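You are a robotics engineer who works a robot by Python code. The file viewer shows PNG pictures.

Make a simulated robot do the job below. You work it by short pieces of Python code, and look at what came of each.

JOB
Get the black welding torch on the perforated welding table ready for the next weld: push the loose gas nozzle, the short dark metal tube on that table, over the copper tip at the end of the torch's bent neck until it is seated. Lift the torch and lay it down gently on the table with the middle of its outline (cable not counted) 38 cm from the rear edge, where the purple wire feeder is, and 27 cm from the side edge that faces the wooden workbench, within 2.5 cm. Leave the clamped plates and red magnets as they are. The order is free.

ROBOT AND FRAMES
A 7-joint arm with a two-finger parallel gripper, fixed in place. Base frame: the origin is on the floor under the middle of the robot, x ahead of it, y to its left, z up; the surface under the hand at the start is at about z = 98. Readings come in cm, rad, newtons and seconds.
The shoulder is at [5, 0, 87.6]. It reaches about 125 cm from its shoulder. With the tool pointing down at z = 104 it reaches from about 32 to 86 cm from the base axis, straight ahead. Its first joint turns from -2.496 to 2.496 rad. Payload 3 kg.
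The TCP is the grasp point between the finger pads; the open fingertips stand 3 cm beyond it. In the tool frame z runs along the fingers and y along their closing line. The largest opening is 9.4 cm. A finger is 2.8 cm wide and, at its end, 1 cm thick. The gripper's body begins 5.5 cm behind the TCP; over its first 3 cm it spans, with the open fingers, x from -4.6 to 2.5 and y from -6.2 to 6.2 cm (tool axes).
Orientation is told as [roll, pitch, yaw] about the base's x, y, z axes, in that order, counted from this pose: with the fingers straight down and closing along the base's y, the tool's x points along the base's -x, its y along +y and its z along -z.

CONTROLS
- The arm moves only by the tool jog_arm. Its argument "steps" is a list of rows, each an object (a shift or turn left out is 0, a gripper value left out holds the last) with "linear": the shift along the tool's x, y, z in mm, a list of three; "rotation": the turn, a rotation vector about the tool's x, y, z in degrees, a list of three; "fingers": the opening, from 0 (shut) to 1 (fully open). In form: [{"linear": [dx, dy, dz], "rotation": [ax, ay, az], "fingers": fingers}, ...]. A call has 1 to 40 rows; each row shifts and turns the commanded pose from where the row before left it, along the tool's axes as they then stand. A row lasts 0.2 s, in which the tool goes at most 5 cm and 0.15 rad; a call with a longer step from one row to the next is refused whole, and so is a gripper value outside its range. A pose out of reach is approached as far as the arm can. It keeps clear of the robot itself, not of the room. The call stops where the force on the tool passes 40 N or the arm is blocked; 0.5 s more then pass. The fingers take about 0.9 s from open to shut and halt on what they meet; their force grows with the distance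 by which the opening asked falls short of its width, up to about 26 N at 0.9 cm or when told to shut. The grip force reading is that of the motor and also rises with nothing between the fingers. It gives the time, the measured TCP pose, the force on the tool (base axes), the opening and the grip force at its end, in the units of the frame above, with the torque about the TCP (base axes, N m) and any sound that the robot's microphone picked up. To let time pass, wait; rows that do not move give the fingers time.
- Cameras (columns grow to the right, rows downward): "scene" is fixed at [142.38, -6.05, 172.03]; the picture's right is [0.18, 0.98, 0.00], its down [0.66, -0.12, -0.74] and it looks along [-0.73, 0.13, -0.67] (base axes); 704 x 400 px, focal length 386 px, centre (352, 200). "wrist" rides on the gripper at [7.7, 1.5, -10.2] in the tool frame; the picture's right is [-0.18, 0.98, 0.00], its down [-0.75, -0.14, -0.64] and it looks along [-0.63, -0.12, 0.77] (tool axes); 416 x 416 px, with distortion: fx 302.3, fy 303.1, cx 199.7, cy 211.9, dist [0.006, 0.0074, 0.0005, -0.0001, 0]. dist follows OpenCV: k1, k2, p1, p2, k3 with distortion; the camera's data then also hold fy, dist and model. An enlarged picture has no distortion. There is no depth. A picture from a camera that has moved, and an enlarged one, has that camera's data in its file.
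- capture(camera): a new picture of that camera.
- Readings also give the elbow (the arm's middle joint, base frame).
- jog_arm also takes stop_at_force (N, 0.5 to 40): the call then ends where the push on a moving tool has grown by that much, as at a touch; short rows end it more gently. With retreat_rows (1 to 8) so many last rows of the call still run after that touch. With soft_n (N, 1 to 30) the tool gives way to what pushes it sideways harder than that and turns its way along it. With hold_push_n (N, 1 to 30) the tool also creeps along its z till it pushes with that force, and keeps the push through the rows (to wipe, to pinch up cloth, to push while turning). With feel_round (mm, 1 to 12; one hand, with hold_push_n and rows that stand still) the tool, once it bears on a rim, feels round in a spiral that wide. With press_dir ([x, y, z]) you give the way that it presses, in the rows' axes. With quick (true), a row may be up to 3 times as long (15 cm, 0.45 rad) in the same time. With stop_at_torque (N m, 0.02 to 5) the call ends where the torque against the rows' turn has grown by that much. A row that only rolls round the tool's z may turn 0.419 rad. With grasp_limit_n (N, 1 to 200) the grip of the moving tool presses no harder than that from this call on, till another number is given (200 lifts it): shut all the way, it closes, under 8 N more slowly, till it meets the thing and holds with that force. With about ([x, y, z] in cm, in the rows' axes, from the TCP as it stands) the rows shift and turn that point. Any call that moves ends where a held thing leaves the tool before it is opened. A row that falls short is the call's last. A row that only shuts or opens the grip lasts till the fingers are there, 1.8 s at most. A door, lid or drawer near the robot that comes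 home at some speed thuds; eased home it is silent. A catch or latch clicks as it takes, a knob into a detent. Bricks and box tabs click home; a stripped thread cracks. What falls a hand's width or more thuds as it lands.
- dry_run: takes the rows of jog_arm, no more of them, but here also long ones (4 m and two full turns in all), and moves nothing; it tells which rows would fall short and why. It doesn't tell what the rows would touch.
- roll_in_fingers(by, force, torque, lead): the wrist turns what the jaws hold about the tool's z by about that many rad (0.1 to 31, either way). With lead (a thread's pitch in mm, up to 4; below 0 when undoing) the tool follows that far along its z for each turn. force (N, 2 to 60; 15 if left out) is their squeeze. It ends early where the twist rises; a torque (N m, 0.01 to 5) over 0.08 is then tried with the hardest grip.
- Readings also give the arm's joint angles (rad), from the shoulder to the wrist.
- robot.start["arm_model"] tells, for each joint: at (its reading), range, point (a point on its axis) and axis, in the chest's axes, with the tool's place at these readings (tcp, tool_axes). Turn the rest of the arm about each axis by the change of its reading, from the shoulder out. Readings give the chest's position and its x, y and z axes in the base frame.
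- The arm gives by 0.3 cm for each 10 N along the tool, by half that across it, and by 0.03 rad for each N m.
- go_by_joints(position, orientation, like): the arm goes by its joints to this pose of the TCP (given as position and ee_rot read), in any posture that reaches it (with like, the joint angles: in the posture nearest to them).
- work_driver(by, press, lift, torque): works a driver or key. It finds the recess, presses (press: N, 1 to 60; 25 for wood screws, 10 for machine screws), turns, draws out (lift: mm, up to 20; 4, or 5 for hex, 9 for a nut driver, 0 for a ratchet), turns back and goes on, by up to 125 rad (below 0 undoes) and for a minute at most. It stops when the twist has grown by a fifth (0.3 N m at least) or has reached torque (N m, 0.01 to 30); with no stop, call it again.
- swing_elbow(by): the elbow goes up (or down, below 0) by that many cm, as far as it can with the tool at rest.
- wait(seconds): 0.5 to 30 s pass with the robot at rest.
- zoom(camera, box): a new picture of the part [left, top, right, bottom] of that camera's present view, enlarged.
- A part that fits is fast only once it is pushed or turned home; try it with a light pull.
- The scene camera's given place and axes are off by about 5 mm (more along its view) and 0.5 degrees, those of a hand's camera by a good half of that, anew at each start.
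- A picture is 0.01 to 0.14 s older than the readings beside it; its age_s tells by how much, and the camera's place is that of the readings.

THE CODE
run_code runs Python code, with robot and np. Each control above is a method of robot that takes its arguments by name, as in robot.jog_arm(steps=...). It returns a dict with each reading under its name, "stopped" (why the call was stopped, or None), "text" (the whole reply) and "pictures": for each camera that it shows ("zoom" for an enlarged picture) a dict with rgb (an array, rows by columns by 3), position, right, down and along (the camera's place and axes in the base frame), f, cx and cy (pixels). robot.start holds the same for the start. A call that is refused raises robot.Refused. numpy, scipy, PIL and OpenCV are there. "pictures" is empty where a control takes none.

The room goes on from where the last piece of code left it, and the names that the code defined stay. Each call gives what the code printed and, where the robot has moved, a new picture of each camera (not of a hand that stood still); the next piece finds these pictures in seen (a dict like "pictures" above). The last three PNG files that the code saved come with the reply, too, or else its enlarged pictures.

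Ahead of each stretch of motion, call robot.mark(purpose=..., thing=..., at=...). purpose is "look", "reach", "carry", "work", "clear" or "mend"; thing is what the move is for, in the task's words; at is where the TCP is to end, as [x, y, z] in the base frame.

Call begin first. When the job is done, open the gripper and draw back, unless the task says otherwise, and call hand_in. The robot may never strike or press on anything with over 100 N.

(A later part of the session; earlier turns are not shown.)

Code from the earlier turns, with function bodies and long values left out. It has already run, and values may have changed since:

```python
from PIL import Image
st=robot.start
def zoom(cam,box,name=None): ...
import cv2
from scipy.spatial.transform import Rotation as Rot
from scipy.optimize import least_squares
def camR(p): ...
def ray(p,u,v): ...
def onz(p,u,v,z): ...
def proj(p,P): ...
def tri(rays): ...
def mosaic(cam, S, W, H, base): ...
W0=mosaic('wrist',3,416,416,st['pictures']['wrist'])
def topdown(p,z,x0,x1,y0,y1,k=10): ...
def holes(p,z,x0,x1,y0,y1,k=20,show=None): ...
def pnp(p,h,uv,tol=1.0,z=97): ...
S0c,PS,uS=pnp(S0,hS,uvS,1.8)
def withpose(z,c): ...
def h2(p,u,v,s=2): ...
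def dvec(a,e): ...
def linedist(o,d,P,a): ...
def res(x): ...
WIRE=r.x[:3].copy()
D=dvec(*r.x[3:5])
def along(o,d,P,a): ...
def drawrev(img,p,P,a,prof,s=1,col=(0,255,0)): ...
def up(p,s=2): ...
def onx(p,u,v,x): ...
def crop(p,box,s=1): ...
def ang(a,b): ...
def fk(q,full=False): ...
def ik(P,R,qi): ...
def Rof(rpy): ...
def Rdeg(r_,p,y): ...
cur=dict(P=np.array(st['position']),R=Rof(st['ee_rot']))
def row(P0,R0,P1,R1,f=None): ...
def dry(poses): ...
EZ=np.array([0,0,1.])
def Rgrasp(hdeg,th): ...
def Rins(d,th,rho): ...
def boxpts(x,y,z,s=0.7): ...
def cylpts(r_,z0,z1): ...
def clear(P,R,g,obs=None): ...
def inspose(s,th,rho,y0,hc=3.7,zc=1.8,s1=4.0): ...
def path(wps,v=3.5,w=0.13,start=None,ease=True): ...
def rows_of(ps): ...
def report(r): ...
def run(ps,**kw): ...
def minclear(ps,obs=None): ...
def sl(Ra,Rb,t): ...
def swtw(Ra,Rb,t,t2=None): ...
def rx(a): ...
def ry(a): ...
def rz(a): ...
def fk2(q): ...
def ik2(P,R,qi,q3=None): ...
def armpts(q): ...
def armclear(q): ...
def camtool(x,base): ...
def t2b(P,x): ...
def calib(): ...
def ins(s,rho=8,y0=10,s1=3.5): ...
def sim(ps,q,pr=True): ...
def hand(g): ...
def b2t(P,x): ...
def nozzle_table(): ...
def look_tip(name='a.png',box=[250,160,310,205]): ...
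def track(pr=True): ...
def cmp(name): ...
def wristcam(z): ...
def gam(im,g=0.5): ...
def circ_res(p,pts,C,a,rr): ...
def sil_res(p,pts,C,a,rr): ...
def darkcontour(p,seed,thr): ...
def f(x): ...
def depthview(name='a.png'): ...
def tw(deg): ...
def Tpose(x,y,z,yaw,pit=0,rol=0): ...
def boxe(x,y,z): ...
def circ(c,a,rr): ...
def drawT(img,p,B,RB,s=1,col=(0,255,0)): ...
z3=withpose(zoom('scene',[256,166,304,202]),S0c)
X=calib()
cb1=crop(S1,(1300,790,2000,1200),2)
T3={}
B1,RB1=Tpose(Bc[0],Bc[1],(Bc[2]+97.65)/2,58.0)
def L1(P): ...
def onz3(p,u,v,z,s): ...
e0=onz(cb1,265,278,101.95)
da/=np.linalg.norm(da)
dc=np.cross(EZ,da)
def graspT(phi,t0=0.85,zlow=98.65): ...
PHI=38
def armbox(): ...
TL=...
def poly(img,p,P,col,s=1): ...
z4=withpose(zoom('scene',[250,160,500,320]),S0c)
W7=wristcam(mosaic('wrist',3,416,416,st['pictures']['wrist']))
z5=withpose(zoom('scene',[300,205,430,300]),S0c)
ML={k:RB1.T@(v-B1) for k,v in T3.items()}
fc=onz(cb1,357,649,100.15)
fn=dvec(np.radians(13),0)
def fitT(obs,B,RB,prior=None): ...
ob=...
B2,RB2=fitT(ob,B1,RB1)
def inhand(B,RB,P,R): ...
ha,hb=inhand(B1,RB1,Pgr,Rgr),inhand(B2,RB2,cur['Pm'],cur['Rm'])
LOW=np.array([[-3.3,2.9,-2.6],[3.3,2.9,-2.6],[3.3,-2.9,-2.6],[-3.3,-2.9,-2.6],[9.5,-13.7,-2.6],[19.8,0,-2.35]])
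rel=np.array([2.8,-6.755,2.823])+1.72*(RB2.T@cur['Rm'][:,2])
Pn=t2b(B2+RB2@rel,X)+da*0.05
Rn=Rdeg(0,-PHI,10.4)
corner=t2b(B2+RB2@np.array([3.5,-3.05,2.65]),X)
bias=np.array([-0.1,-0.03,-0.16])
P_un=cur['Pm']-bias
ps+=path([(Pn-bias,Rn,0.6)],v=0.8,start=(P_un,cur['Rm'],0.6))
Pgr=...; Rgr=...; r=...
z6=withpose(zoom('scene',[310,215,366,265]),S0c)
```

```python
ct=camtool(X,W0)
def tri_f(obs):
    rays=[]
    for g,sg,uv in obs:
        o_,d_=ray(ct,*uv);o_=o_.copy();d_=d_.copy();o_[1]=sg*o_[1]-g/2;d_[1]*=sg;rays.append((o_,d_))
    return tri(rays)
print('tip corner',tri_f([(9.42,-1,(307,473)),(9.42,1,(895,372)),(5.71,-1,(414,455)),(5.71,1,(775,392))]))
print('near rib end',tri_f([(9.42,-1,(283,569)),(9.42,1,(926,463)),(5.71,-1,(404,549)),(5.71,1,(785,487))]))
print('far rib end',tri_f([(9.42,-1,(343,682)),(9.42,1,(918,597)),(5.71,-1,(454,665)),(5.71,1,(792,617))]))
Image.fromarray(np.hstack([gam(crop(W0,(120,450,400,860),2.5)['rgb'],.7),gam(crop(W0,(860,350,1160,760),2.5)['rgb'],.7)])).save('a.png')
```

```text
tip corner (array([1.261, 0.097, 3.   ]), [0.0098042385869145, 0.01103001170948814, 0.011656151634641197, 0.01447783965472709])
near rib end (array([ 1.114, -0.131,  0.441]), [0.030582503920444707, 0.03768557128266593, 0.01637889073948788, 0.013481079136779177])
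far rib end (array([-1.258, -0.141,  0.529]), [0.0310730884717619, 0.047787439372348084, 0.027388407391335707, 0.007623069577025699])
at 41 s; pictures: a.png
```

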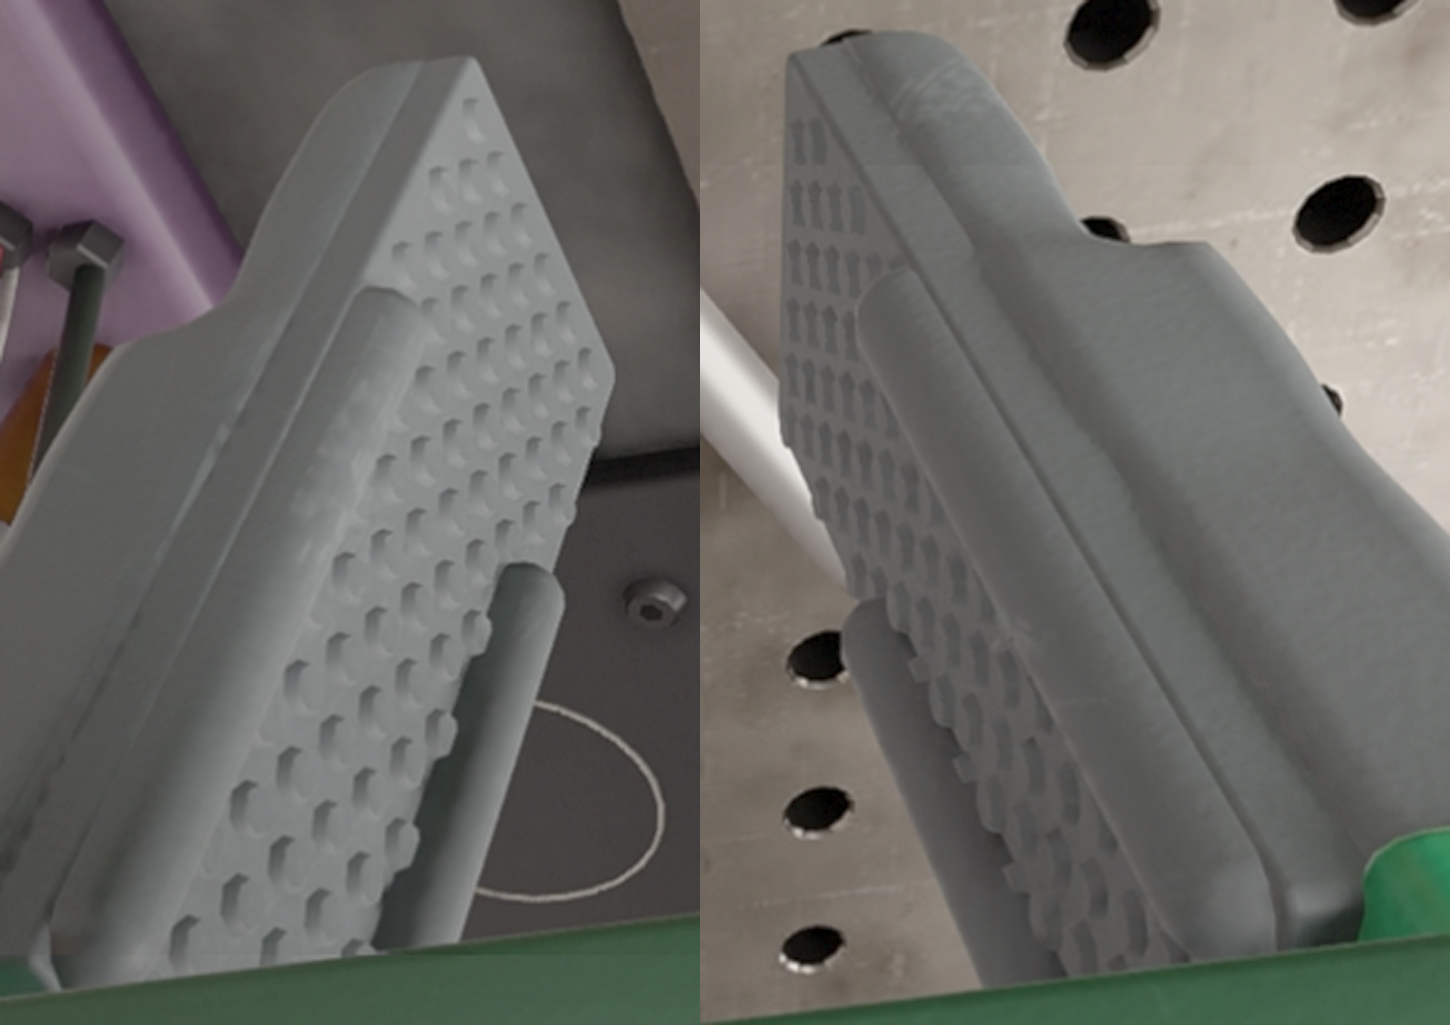

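```python
q1=np.array(r['joint angles'])
# outline in the torch frame (nozzle seated)
Dl=RB1.T@dvec(np.radians(31.8),-0.015);Nl=np.array([-Dl[1],Dl[0],0]);Wl=RB1.T@(WIRE+D*1.2);print(Wl,Dl)
NF=Wl+Dl*1.45
al=np.array([.707,-.707,0]);cl=np.array([.707,.707,0]);FC=np.array([9.93,-14.06,0])
polys=[np.array([[-3.4,-2.95],[3.4,-2.95],[3.4,2.95],[-3.4,2.95]]),np.array([[3.4,-2],[19.9,-2],[21.4,-1.7],[21.4,1.7],[19.9,2],[3.4,2]]),np.array([[8.4,-3.8],[14.1,-3.8],[14.1,-2],[8.4,-2]]),
 np.array([[-2.56,-2.95],[2.7,-2.95],[10.05,-11.6],[7.25,-14.35],[-2.2,-5.05]]),np.array([FC+cl*2.6,FC-cl*2.6,FC-cl*2.6-al*1.6,FC+cl*2.6-al*1.6])[:,:2],
 np.array([NF+Nl*.95,NF-Nl*.95,NF+Dl*2-Nl*1.25,NF+Dl*9.5-Nl*1.35,NF+Dl*9.5+Nl*1.35,NF+Dl*2+Nl*1.25])[:,:2],
 np.array([(NF+Dl*9.5+Nl*.9)[:2],(NF+Dl*9.5-Nl*.9)[:2],[-11.5,-.9],[-3.4,-.9],[-3.4,.9],[-11.1,.9]])]
OUT=np.concatenate(polys)
mk=np.zeros((800,1400),np.uint8)
for pl in polys: cv2.fillPoly(mk,[np.round((pl+[35,20])*20).astype(np.int32)],1)
yy,xx=np.nonzero(mk);CEN=np.array([xx.mean(),yy.mean()])/20-[35,20]
hm=cv2.moments(cv2.convexHull(OUT.astype(np.float32)));HULL=np.array([hm['m10'],hm['m01']])/hm['m00']
OBB=(OUT.min(0)+OUT.max(0))/2;MINR=np.array(cv2.minAreaRect(OUT.astype(np.float32))[0])
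def aabb(beta):
    Q=rz(np.radians(beta))[:2,:2];W=OUT@Q.T;return Q.T@((W.min(0)+W.max(0))/2)
print('obb',OBB,'minrect',MINR,'centroid',CEN,'hull',HULL)
for b in (58,20,12,0,-80,-90,-95,-100,-105):print(b,aabb(b))
def grasp2(B,RB,phi,t0=0.8):
    # phi>0: fingertips toward the flange
    a_=RB1.T@da;c_=RB1.T@dc;ph=np.radians(phi)
    z_=a_*np.sin(ph)-EZ*np.cos(ph);x_=-a_*np.cos(ph)-EZ*np.sin(ph);Rl=np.c_[x_,np.cross(z_,x_),z_]
    h=1.75+0.15+0.55*np.cos(ph)+1.3*abs(np.sin(ph))
    t=t0+1.4*np.cos(ph)-3*np.sin(ph) if phi<=0 else t0+1.4/np.cos(ph)-(h-2.65)*np.tan(ph)
    Pl=ML['crotch']+a_*t-c_*2.47;Pl[2]=h
    return t2b(B+RB@Pl,X),rz(X[9])@RB@Rl,Pl,Rl
B2f,RB2f=Tpose(B2[0],B2[1],B1[2],58.14)
for phi in (0,-4,-7,-10):
    Pn,Rn,Pl,Rl=grasp2(B2f,RB2f,phi);print(phi,Pn,Pl,ik2(Pn,Rn,q1),dry([(Pn,Rn),(Pn+EZ*3,Rn)])[:120])
    for beta in (-90,-100):
        Q=rz(np.radians(beta));aim=np.r_[(OBB+aabb(beta))/2,0];Bf=np.array([92,6.5,B1[2]])-Q@aim
        Pf,Rf,_,_=grasp2(Bf,Q,phi)
        print('    ',beta,Pf,'tip',(Bf+Q@Wl)[:2],dry([(Pn,Rn),([70,-10,106],rz(-1.3)@Rn),(Pf+[-3,-8,3],Rf),(Pf+EZ*1.5,Rf),(Pf,Rf)])[:130])
```

```text
[ 14.957 -49.221 100.807] [ 0.897 -0.441 -0.015]
obb [  6.938 -26.158] minrect [  6.905 -26.412] centroid [ 4.578 -4.068] hull [ 10.999 -19.797]
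58 [ 16.43  -21.004]
20 [  8.709 -21.657]
12 [  7.642 -23.563]
0 [  6.938 -26.158]
-80 [  7.435 -24.057]
-90 [  6.938 -26.158]
-95 [  7.297 -26.429]
-100 [  9.656 -26.288]
-105 [ 11.952 -25.734]
0 [ 79.656   1.281 102.918] [ 2.4   -6.362  2.45 ] (array([ 0.127,  0.292, -0.099,  0.18 ,  0.126,  0.513, -0.17 ]), np.float64(1.1490590636021926e-05)) every row is in reach
     -90 [111.49   11.129 102.918] tip [68.937 -1.518] would fall short: row 3, 4, 5 (row 3: joint 6 at its end (1 is at the shoulder); short by 22.7 cm and 0.716 rad; no clear posture 
     -100 [112.28    8.95  102.918] tip [68.195  3.935] would fall short: row 3, 4, 5 (row 3: joint 6 at its end (1 is at the shoulder); short by 23.4 cm and 0.838 rad; no clear posture 
-4 [ 79.858   1.32  103.007] [ 2.54  -6.513  2.539] (array([ 0.107,  0.315, -0.085,  0.143,  0.089,  0.563, -0.155]), np.float64(1.2742317259089403e-05)) every row is in reach
     -90 [111.339  10.989 103.007] tip [68.937 -1.518] would fall short: row 3, 4, 5 (row 3: joint 6 at its end (1 is at the shoulder); short by 22.6 cm and 0.716 rad; no clear posture 
     -100 [112.106   8.839 103.007] tip [68.195  3.935] would fall short: row 3, 4, 5 (row 3: joint 6 at its end (1 is at the shoulder); short by 22.6 cm and 0.803 rad; no clear posture 
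-7 [ 80.005   1.349 103.072] [ 2.641 -6.623  2.604] (array([ 0.088,  0.334, -0.074,  0.112,  0.062,  0.603, -0.148]), np.float64(1.412527937607955e-05)) every row is in reach
     -90 [111.229  10.888 103.072] tip [68.937 -1.518] would fall short: row 3, 4, 5 (row 3: joint 6 at its end (1 is at the shoulder); short by 22.3 cm and 0.716 rad; no clear posture 
     -100 [111.981   8.758 103.072] tip [68.195  3.935] would fall short: row 3, 4, 5 (row 3: joint 6 at its end (1 is at the shoulder); short by 22.4 cm and 0.803 rad; no clear posture 
-10 [ 80.147   1.376 103.135] [ 2.739 -6.729  2.667] (array([ 0.067,  0.355, -0.061,  0.077,  0.035,  0.645, -0.146]), np.float64(1.6325992176567674e-05)) every row is in reach
     -90 [111.123  10.789 103.135] tip [68.937 -1.518] would fall short: row 3, 4, 5 (row 3: joint 6 at its end (1 is at the shoulder); short by 22.1 cm and 0.716 rad; no clear posture 
     -100 [111.86    8.679 103.135] tip [68.195  3.935] would fall short: row 3, 4, 5 (row 3: joint 6 at its end (1 is at the shoulder); short by 22.0 cm and 0.803 rad; no clear posture
at 41 s; pictures: scene, wrist
```

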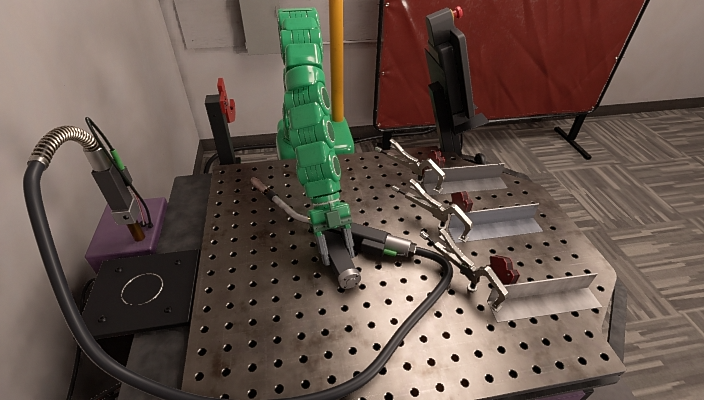

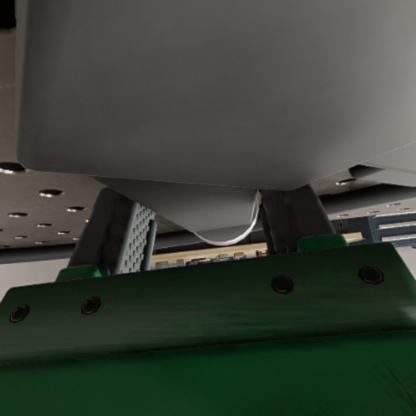

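```python
Wl=RB1.T@(WIRE+D*1.2-B1);print(Wl)
NF=Wl+Dl*1.45
polys[5]=np.array([NF+Nl*.95,NF-Nl*.95,NF+Dl*2-Nl*1.25,NF+Dl*9.5-Nl*1.35,NF+Dl*9.5+Nl*1.35,NF+Dl*2+Nl*1.25])[:,:2]
polys[6]=np.array([(NF+Dl*9.5+Nl*.9)[:2],(NF+Dl*9.5-Nl*.9)[:2],[-11.5,-.9],[-3.4,-.9],[-3.4,.9],[-11.1,.9]])
OUT=np.concatenate(polys)
mk=np.zeros((800,1400),np.uint8)
for pl in polys: cv2.fillPoly(mk,[np.round((pl+[35,20])*20).astype(np.int32)],1)
yy,xx=np.nonzero(mk);CEN=np.array([xx.mean(),yy.mean()])/20-[35,20]
hm=cv2.moments(cv2.convexHull(OUT.astype(np.float32)));HULL=np.array([hm['m10'],hm['m01']])/hm['m00']
OBB=(OUT.min(0)+OUT.max(0))/2;MINR=np.array(cv2.minAreaRect(OUT.astype(np.float32))[0])
print('obb',OBB,'minrect',MINR,'centroid',CEN,'hull',HULL)
for b in (58,20,12,0,-80,-90,-95,-100,-105):print(b,aabb(b))
for phi in (0,-4,-7,-9):
    Pn,Rn,Pl,Rl=grasp2(B2f,RB2f,phi)
    for beta in (-90,-100):
        Q=rz(np.radians(beta));aim=np.r_[(OBB+aabb(beta))/2,0];Bf=np.array([92,6.5,B1[2]])-Q@aim
        Pf,Rf,_,_=grasp2(Bf,Q,phi)
        print(phi,beta,Pf,'tip',(Bf+Q@Wl)[:2],dry([(Pn,Rn),([70,-10,106],rz(-1.3)@Rn),(Pf+[-3,-8,3],Rf),(Pf+EZ*1.5,Rf),(Pf,Rf)])[:130])
```

```text
[-30.056   9.091   0.565]
obb [-3.887 -3.298] minrect [-4.952 -4.08 ] centroid [ 1.351 -1.747] hull [-0.206 -1.636]
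58 [-2.067  1.736]
20 [-4.937  0.065]
12 [-5.125 -2.875]
0 [-3.887 -3.298]
-80 [-5.041 -3.592]
-90 [-3.887 -3.298]
-95 [-3.245 -2.696]
-100 [-2.716 -1.992]
-105 [-2.318 -1.207]
0 -90 [ 88.641   0.278 102.918] tip [104.388  32.669] would fall short: row 4, 5 (row 4: joint 6 at its end (1 is at the shoulder); short by 3.3 cm and 0.0 rad; no clear posture reache
0 -100 [ 87.053   1.594 102.918] tip [108.203  30.81 ] every row is in reach
-4 -90 [ 88.49    0.138 103.007] tip [104.388  32.669] every row is in reach
-4 -100 [ 86.88    1.482 103.007] tip [108.203  30.81 ] every row is in reach
-7 -90 [ 88.381   0.037 103.072] tip [104.388  32.669] every row is in reach
-7 -100 [ 86.755   1.401 103.072] tip [108.203  30.81 ] every row is in reach
-9 -90 [ 88.31   -0.029 103.114] tip [104.388  32.669] every row is in reach
-9 -100 [ 86.673   1.349 103.114] tip [108.203  30.81 ] every row is in reach
at 41 s; pictures: scene, wrist
```

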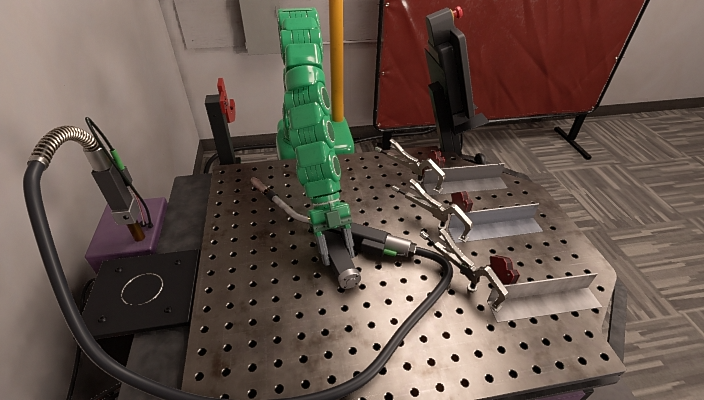

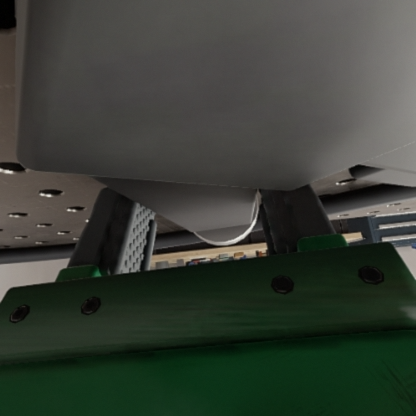

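```python
B2f=B2f+dc*0.1
Pn,Rn,Pl,Rl=grasp2(B2f,RB2f,-3,t0=0.85)
TO={k:t2b(B2f+v@RB2f.T,X) for k,v in TL.items()}
cur.update(P=cur['Pm'],R=cur['Rm']);Pa,Ra=cur['P'],cur['R']
g=0.615
wp=[(Pa+(Pn-Pa)*np.array([t**1.4,t**1.4,t]),sl(Ra,Rn,t),g) for t in(.25,.5,.75,1)]
ps=[(Pa,Ra,g)]+path(wp,v=1,w=0.11,start=(Pa,Ra,g))
print(minclear(ps,TO),Rn.T@(Pa-Pn))
robot.mark(purpose='mend',thing='welding torch',at=[float(x) for x in Pn])
r=run(ps,stop_at_force=8)
print('at',RB2f.T@(b2t(cur['Pm'],X)-B2f),Pl)
if not r['stopped'] and np.linalg.norm(cur['Pm']-Pn)<0.25:
    r=run([(cur['P'],cur['R'],0.0)])
    Pgr,Rgr=cur['Pm'].copy(),cur['Rm'].copy()
q1=np.array(r['joint angles'])
z6=withpose(zoom('scene',[310,215,366,265]),S0c);Image.fromarray(gam(up(z6),.5)).save('c.png')
```

```text
{'f-table': 1.2, 'f-block': 0.5, 'f-body': 0.6, 'f-arm': 0.5, 'f-neck': 6.8, 'body-table': 7.2, 'body-block': 1.7, 'body-body': 2.2, 'body-arm': 2.6, 'body-neck': 5.4, 'cam-table': 5.2, 'cam-block': 0.6, 'cam-body': 5.3, 'cam-arm': 6.3, 'cam-neck': 2.0, 'wrist-table': 11.6, 'wrist-block': 6.1, 'wrist-body': 8.4, 'wrist-arm': 8.5, 'wrist-neck': 7.6} [-1.598 -0.002  0.903]
{'stopped': None, 'time': 44.2, 'position': [79.76, 1.47, 103.07], 'ee_rot': [0.001, 0.05, 0.192], 'contact_force': [-0.1, 0.4, 0.3], 'wrist_torque': [-0.03, 0.01, -0.01], 'opening': 5.72, 'gripper_force': 0.2, 'joint angles': [0.318, 0.311, -0.223, 0.129, 0.253, 0.562, -0.127]}
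{"joints allow a turn about the tool's z of": [3.142, -2.967]}
err [-0.079  0.052  0.085] [ 0.082 -0.122  0.056]
at [ 2.541 -6.418  2.602] [ 2.539 -6.513  2.517]
{'stopped': None, 'time': 45.2, 'position': [79.77, 1.43, 103.08], 'ee_rot': [-0.002, 0.048, 0.19], 'contact_force': [2.3, -0.7, 0.1], 'wrist_torque': [-0.06, -0.2, 0.16], 'opening': 4.9, 'gripper_force': 26.0, 'joint angles': [0.318, 0.311, -0.223, 0.131, 0.253, 0.562, -0.126]}
{'mean force': [1.88, -0.7, 0.07], "joints allow a turn about the tool's z of": [3.142, -2.967]}
err [-0.069  0.012  0.095] [-0.065 -0.267 -0.05 ]
at 45 s; pictures: scene, wrist, c.png
```

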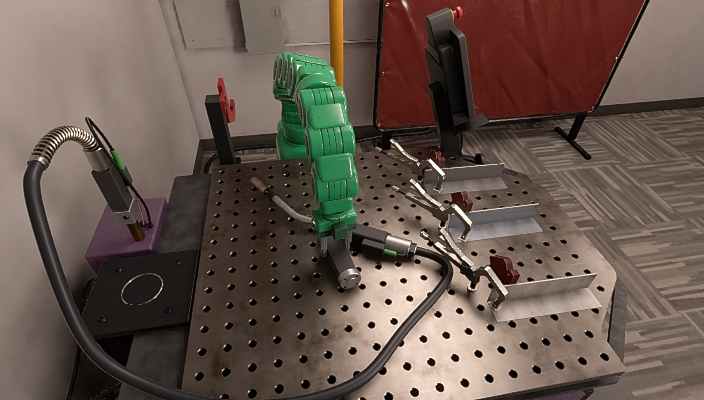

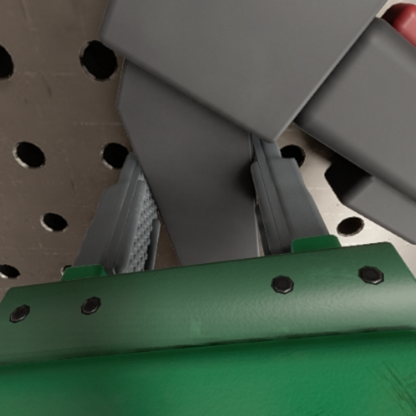

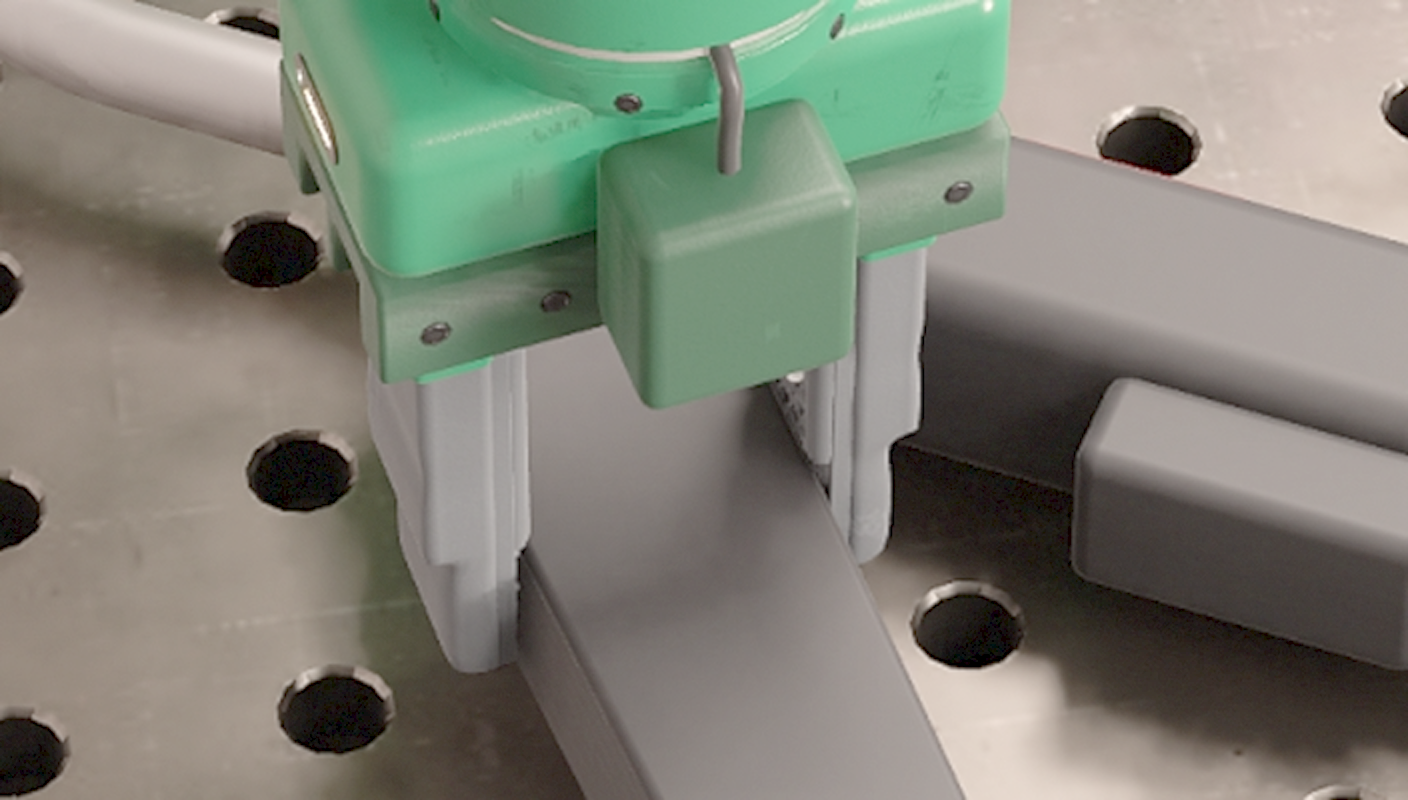

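```python
Wg=robot.capture(camera='wrist')['pictures']['wrist']
W8=wristcam(mosaic('wrist',3,416,416,st['pictures']['wrist']))
def slipview(name='a.png'):
    w=robot.capture(camera='wrist')['pictures']['wrist']
    A=cv2.cvtColor(gam(Wg['rgb'],.6),cv2.COLOR_RGB2GRAY).astype(float);B=cv2.cvtColor(gam(w['rgb'],.6),cv2.COLOR_RGB2GRAY).astype(float)
    Image.fromarray(cv2.resize(np.clip(np.dstack([A,B,B]),0,255).astype(np.uint8)[:280],None,fx=2.5,fy=2.5,interpolation=cv2.INTER_CUBIC)).save(name)
Pa,Ra=cur['P'].copy(),cur['R'].copy()
robot.mark(purpose='carry',thing='welding torch',at=[70.,-25.,104.])
ps=[(Pa+EZ*h,Ra,0.0) for h in (0.1,0.25,0.45,0.7,0.95,1.15,1.25,1.25,1.25)]
r=run(ps);q1=np.array(r['joint angles'])
slipview()
```

```text
{'stopped': None, 'time': 47.7, 'position': [79.89, 1.5, 104.22], 'ee_rot': [-0.009, 0.05, 0.195], 'contact_force': [-0.6, 0.6, -17.5], 'wrist_torque': [-0.85, -0.37, 0.02], 'opening': 4.91, 'gripper_force': 26.0, 'joint angles': [0.316, 0.311, -0.222, 0.12, 0.244, 0.574, -0.124]}
{'mean force': [-0.05, 0.63, -17.05], "joints allow a turn about the tool's z of": [3.142, -2.967]}
err [ 0.051  0.082 -0.015] [-0.479 -0.231  0.257]
at 48 s; pictures: scene, wrist, a.png
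```

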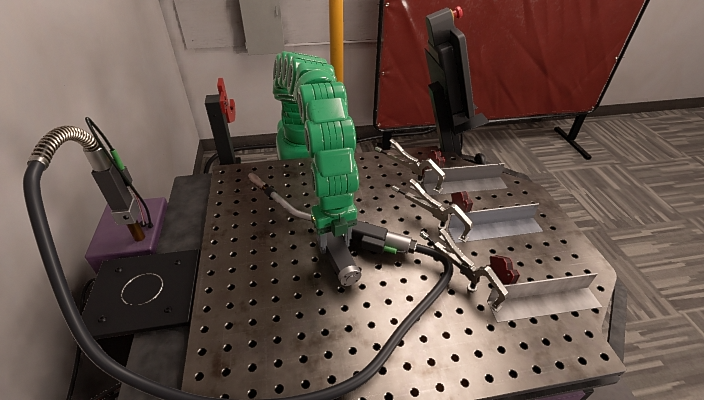

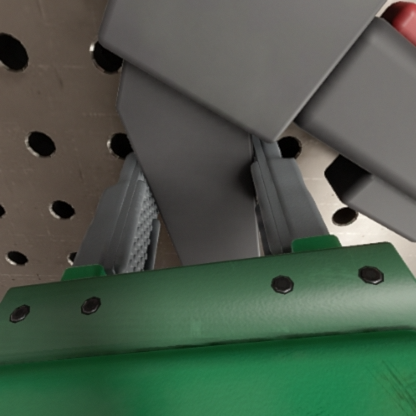

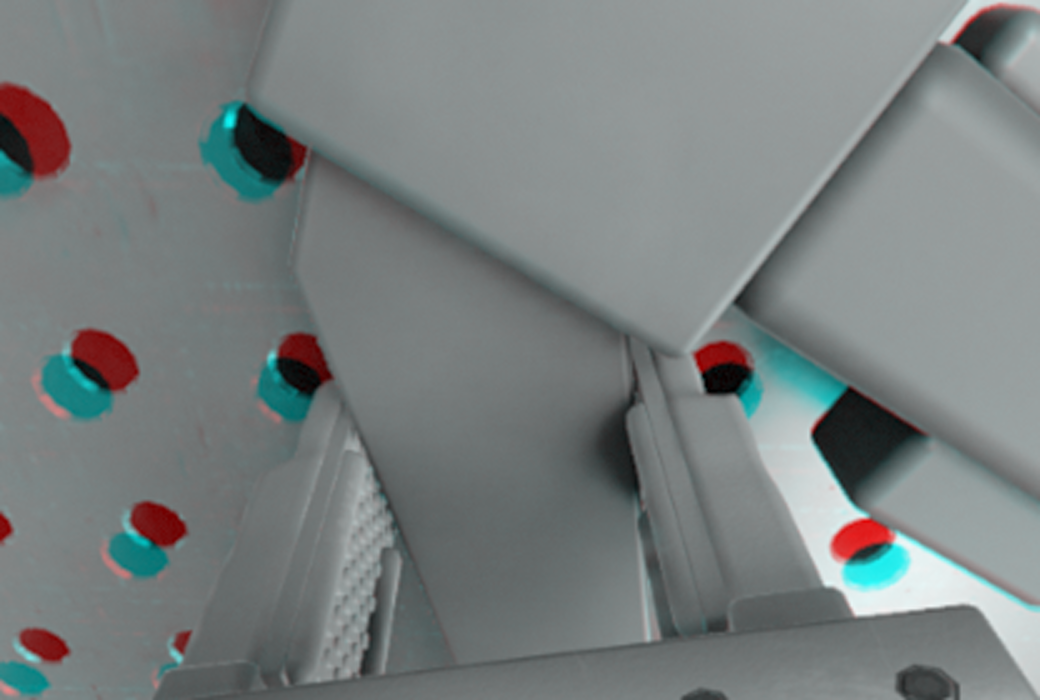

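```python
ob=[(k,ray(W8,*uv),1) for k,uv in dict(blk4=(309,113),blk3=(826,416),arm5=(354,320),sb2=(1030,597)).items()]
S2=withpose(mosaic('scene',4,704,400,st['pictures']['scene']),S0c)
Hb,HR=inhand(B2f,RB2f,Pgr,Rgr)
def torch_from_hand(P=None,R=None):
    P=cur['Pm'] if P is None else P;R=cur['Rm'] if R is None else R
    return b2t(P+R@Hb,X),rz(-X[9])@R@HR
def hand_from_torch(B,RB):
    R=rz(X[9])@RB@HR.T;return t2b(B,X)-R@Hb,R
Bk,RBk=torch_from_hand();NF0=Wl-Dl*0.13
def drawM(p,B,RB,s=1):
    im=gam(up(p,s) if s!=1 else p['rgb'].copy(),.7)
    for k,v in ML.items():
        u,v_=((proj(p,B+RB@v)+.5)*s-.5)[0];cv2.circle(im,(int(round(u)),int(round(v_))),3,(0,255,0),1)
    drawrev(im,p,B+RB@NF0,RB@Dl,[(0,.95)],s);return im
c2=crop(S2,(960,660,1760,1180),1.7);Image.fromarray(drawM(c2,Bk,RBk)).save('a.png')
n0=Bk+RBk@NF0;print('nozzle front',n0,np.degrees(Rot.from_matrix(RBk).as_euler('xyz')))
n1=np.array([37.6,-24.65,101.55])
yaw0=np.degrees(np.arctan2(*(RBk@Dl)[[1,0]]));dy=1.0-yaw0
wp=[]
for t in np.linspace(0,1,7)[1:]:
    RB=rz(np.radians(dy*t))@RBk;n=n0+(n1-n0)*np.array([t,t**0.8,t])+EZ*1.5*np.sin(np.pi*t)
    wp.append(hand_from_torch(n-RB@NF0,RB)+(0.0,))
cur.update(P=cur['Pm'],R=cur['Rm'])
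p11=path(wp,v=1.4,w=0.05)
q=q1
for p,r_,g in p11[::4]+p11[-1:]:
    q,e=ik2(p,r_,q);fr=fk2(q)[2];print(p.round(1),q.round(2),round(e,2),min(f[1][1] for f in fr).round(1),min(np.linalg.norm(f[1]-[33,-25,121]) for f in fr).round(1))
tx=robot.dry_run(steps=rows_of(p11))['text'];print(len(p11),tx);assert 'every' in tx
robot.mark(purpose='carry',thing='welding torch',at=[float(x) for x in p11[-1][0]])
r=run(p11+[p11[-1]]*2);q1=np.array(r['joint angles'])
slipview('b.png')
zq=withpose(zoom('scene',[212,135,262,185]),S0c);Image.fromarray(drawM(zq,*torch_from_hand(),2)).save('c.png')
```

```text
nozzle front [ 49.79  -18.261 102.11 ] [-0.187  0.372 58.446]
[ 79.9   1.  104.3] [ 0.32  0.31 -0.22  0.12  0.24  0.58 -0.12] 0.0 -4.7 21.9
[ 79.4  -3.9 105. ] [ 0.35  0.31 -0.19  0.13  0.22  0.58 -0.09] 0.0 -5.3 21.0
[ 78.4  -9.3 105.4] [ 0.38  0.3  -0.17  0.14  0.19  0.57 -0.06] 0.0 -9.2 20.0
[ 77.  -14.6 105.2] [ 0.41  0.29 -0.14  0.16  0.17  0.56 -0.03] 0.0 -14.6 19.1
[ 75.2 -19.8 104.4] [ 0.45  0.28 -0.12  0.17  0.15  0.54  0.  ] 0.0 -19.9 18.3
[ 73.5 -23.5 103.7] [ 0.48  0.28 -0.1   0.19  0.13  0.53  0.02] 0.0 -23.7 17.6
[ 73.5 -23.5 103.7] [ 0.48  0.28 -0.1   0.19  0.13  0.53  0.02] 0.0 -23.7 17.6
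21 every row is in reach
{'stopped': None, 'time': 52.4, 'position': [73.45, -23.21, 103.58], 'ee_rot': [-0.01, 0.043, -0.27], 'contact_force': [-0.1, 8.6, -18.2], 'wrist_torque': [-0.45, -0.35, 2.74], 'opening': 6.31, 'gripper_force': 26.1, 'joint angles': [0.45, 0.274, -0.089, 0.201, 0.108, 0.515, -0.056]}
{'mean force': [0.49, 9.12, -15.09], "joints allow a turn about the tool's z of": [2.967, -2.967]}
err [-0.09   0.308 -0.08 ] [-0.177 -0.365  4.601]
at 52 s; pictures: scene, wrist, a.png, b.png, c.png
```

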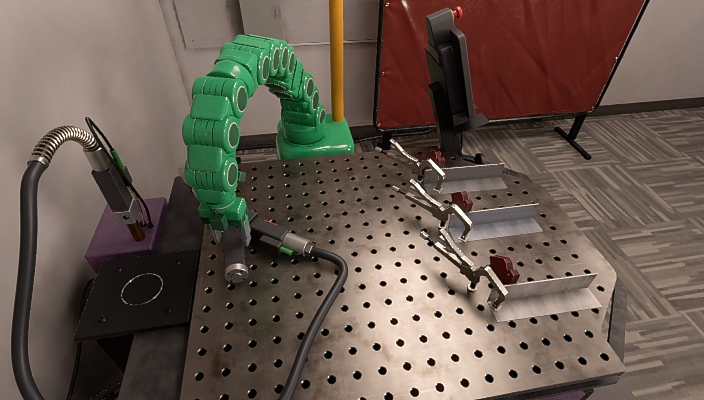

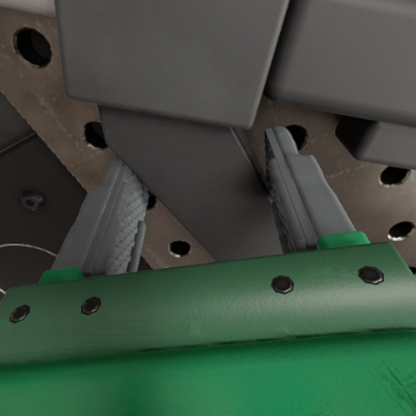

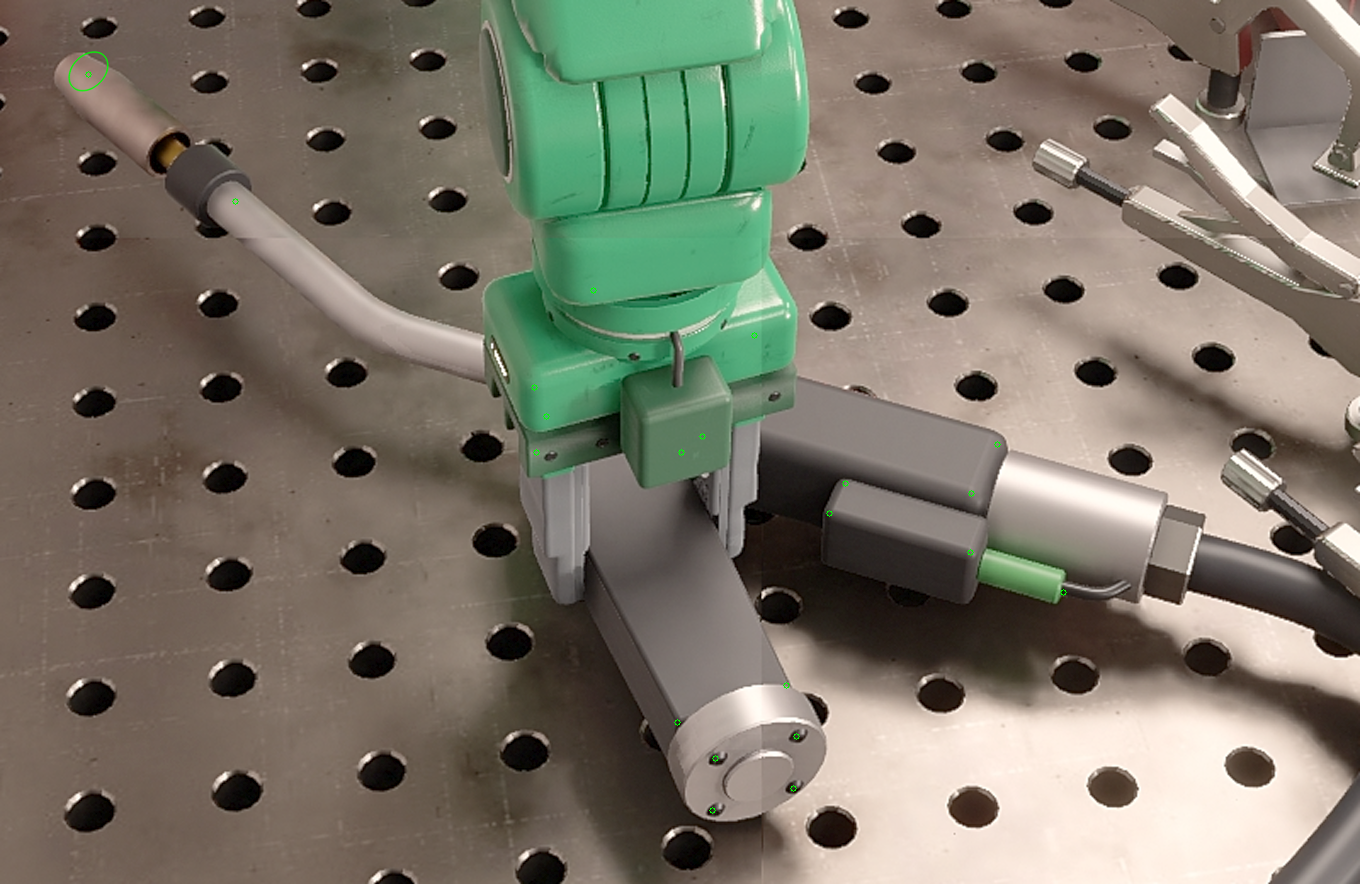

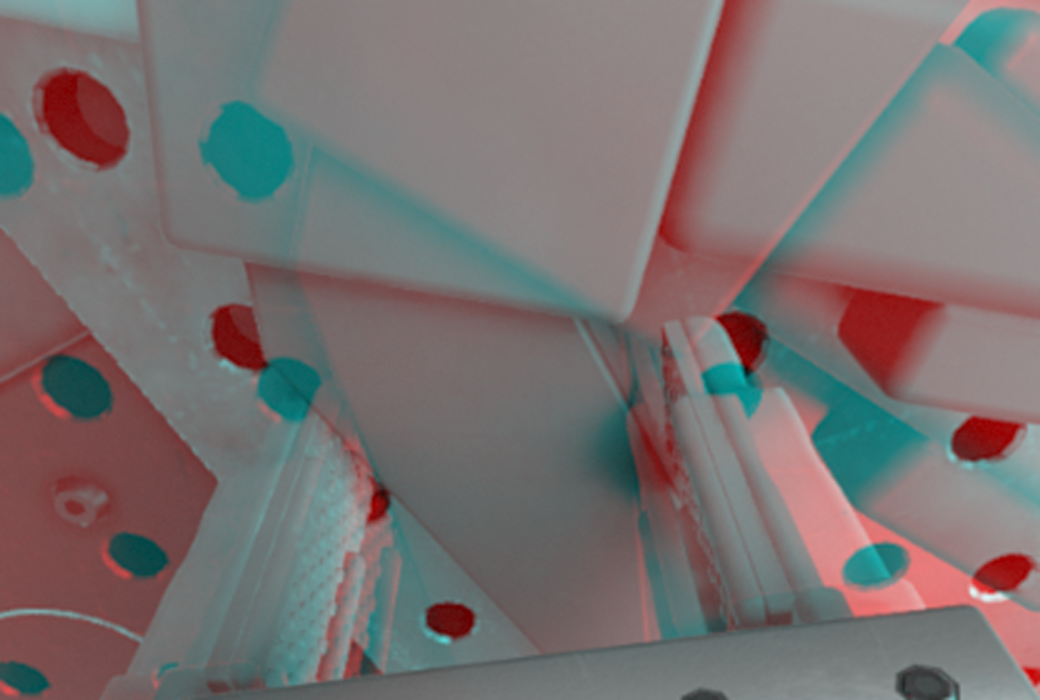

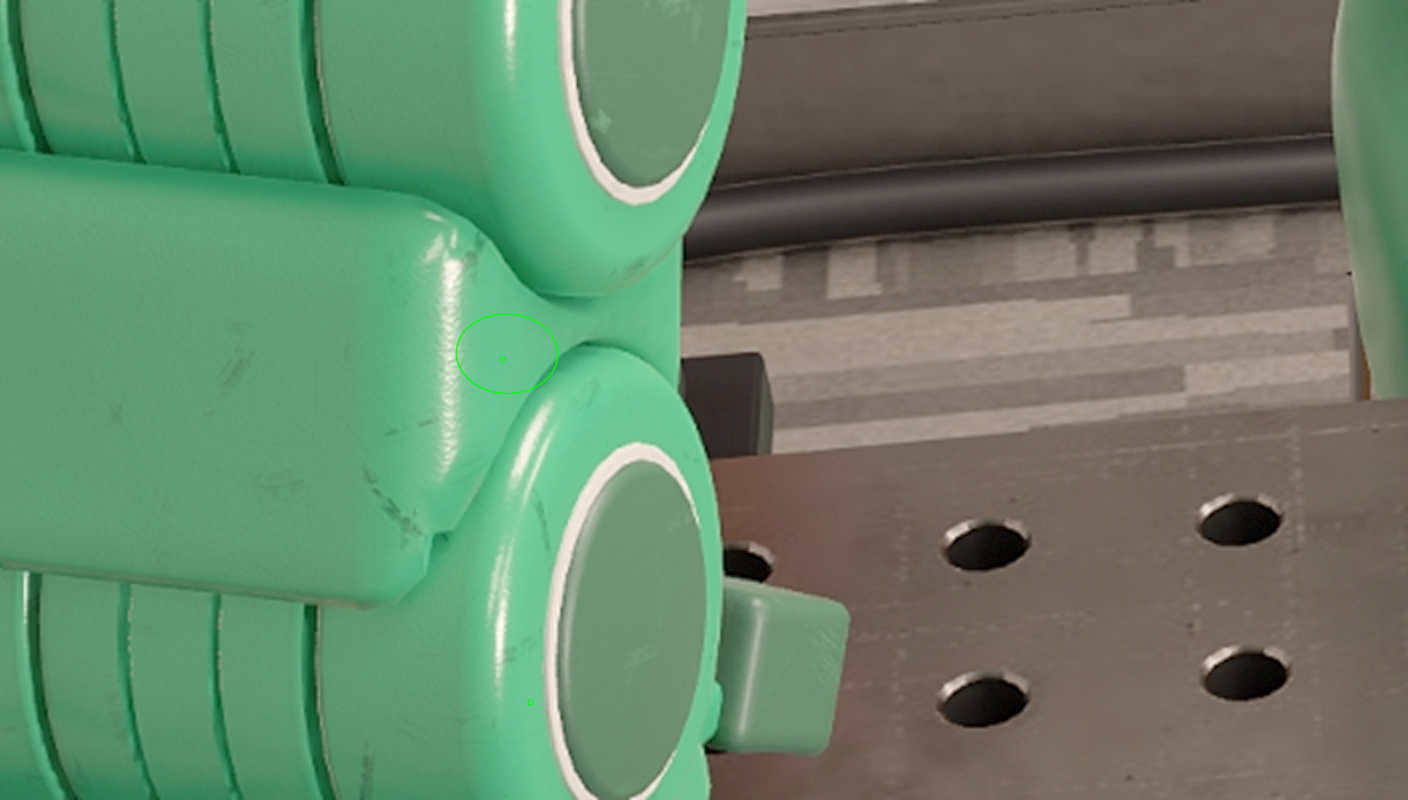

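```python
S3=withpose(mosaic('scene',4,704,400,st['pictures']['scene']),S0c)
c3=crop(S3,(0,420,1500,1600),0.9);Image.fromarray(gam(c3['rgb'],.75)).save('a.png')
c4=crop(S3,(640,620,1400,1180),1.8);Image.fromarray(gam(c4['rgb'],.6)).save('b.png')
W9=wristcam(mosaic('wrist',3,416,416,st['pictures']['wrist']));Image.fromarray(gam(W9['rgb'][:850],.55)).save('c.png')
print(r['text'])
```

```text
time: 52.4
position: [73.45, -23.21, 103.58]
ee_rot: [-0.01, 0.043, -0.27]
contact_force: [-0.1, 8.6, -18.2]
mean force: [0.49, 9.12, -15.09]
wrist_torque: [-0.45, -0.35, 2.74]
opening: 6.31
gripper_force: 26.1
joint angles: [0.45, 0.274, -0.089, 0.201, 0.108, 0.515, -0.056]
elbow: [49.8, -15.05, 135.39]
joints allow a turn about the tool's z of: [2.967, -2.967]
chest position: [-0.05, -0.01, 96.31]
chest axes: [[1.0, -0.0004, -0.0003], [0.0004, 1.0, 0.0], [0.0003, 0.0, 1.0]]
at 52 s; pictures: a.png, b.png, c.png
```

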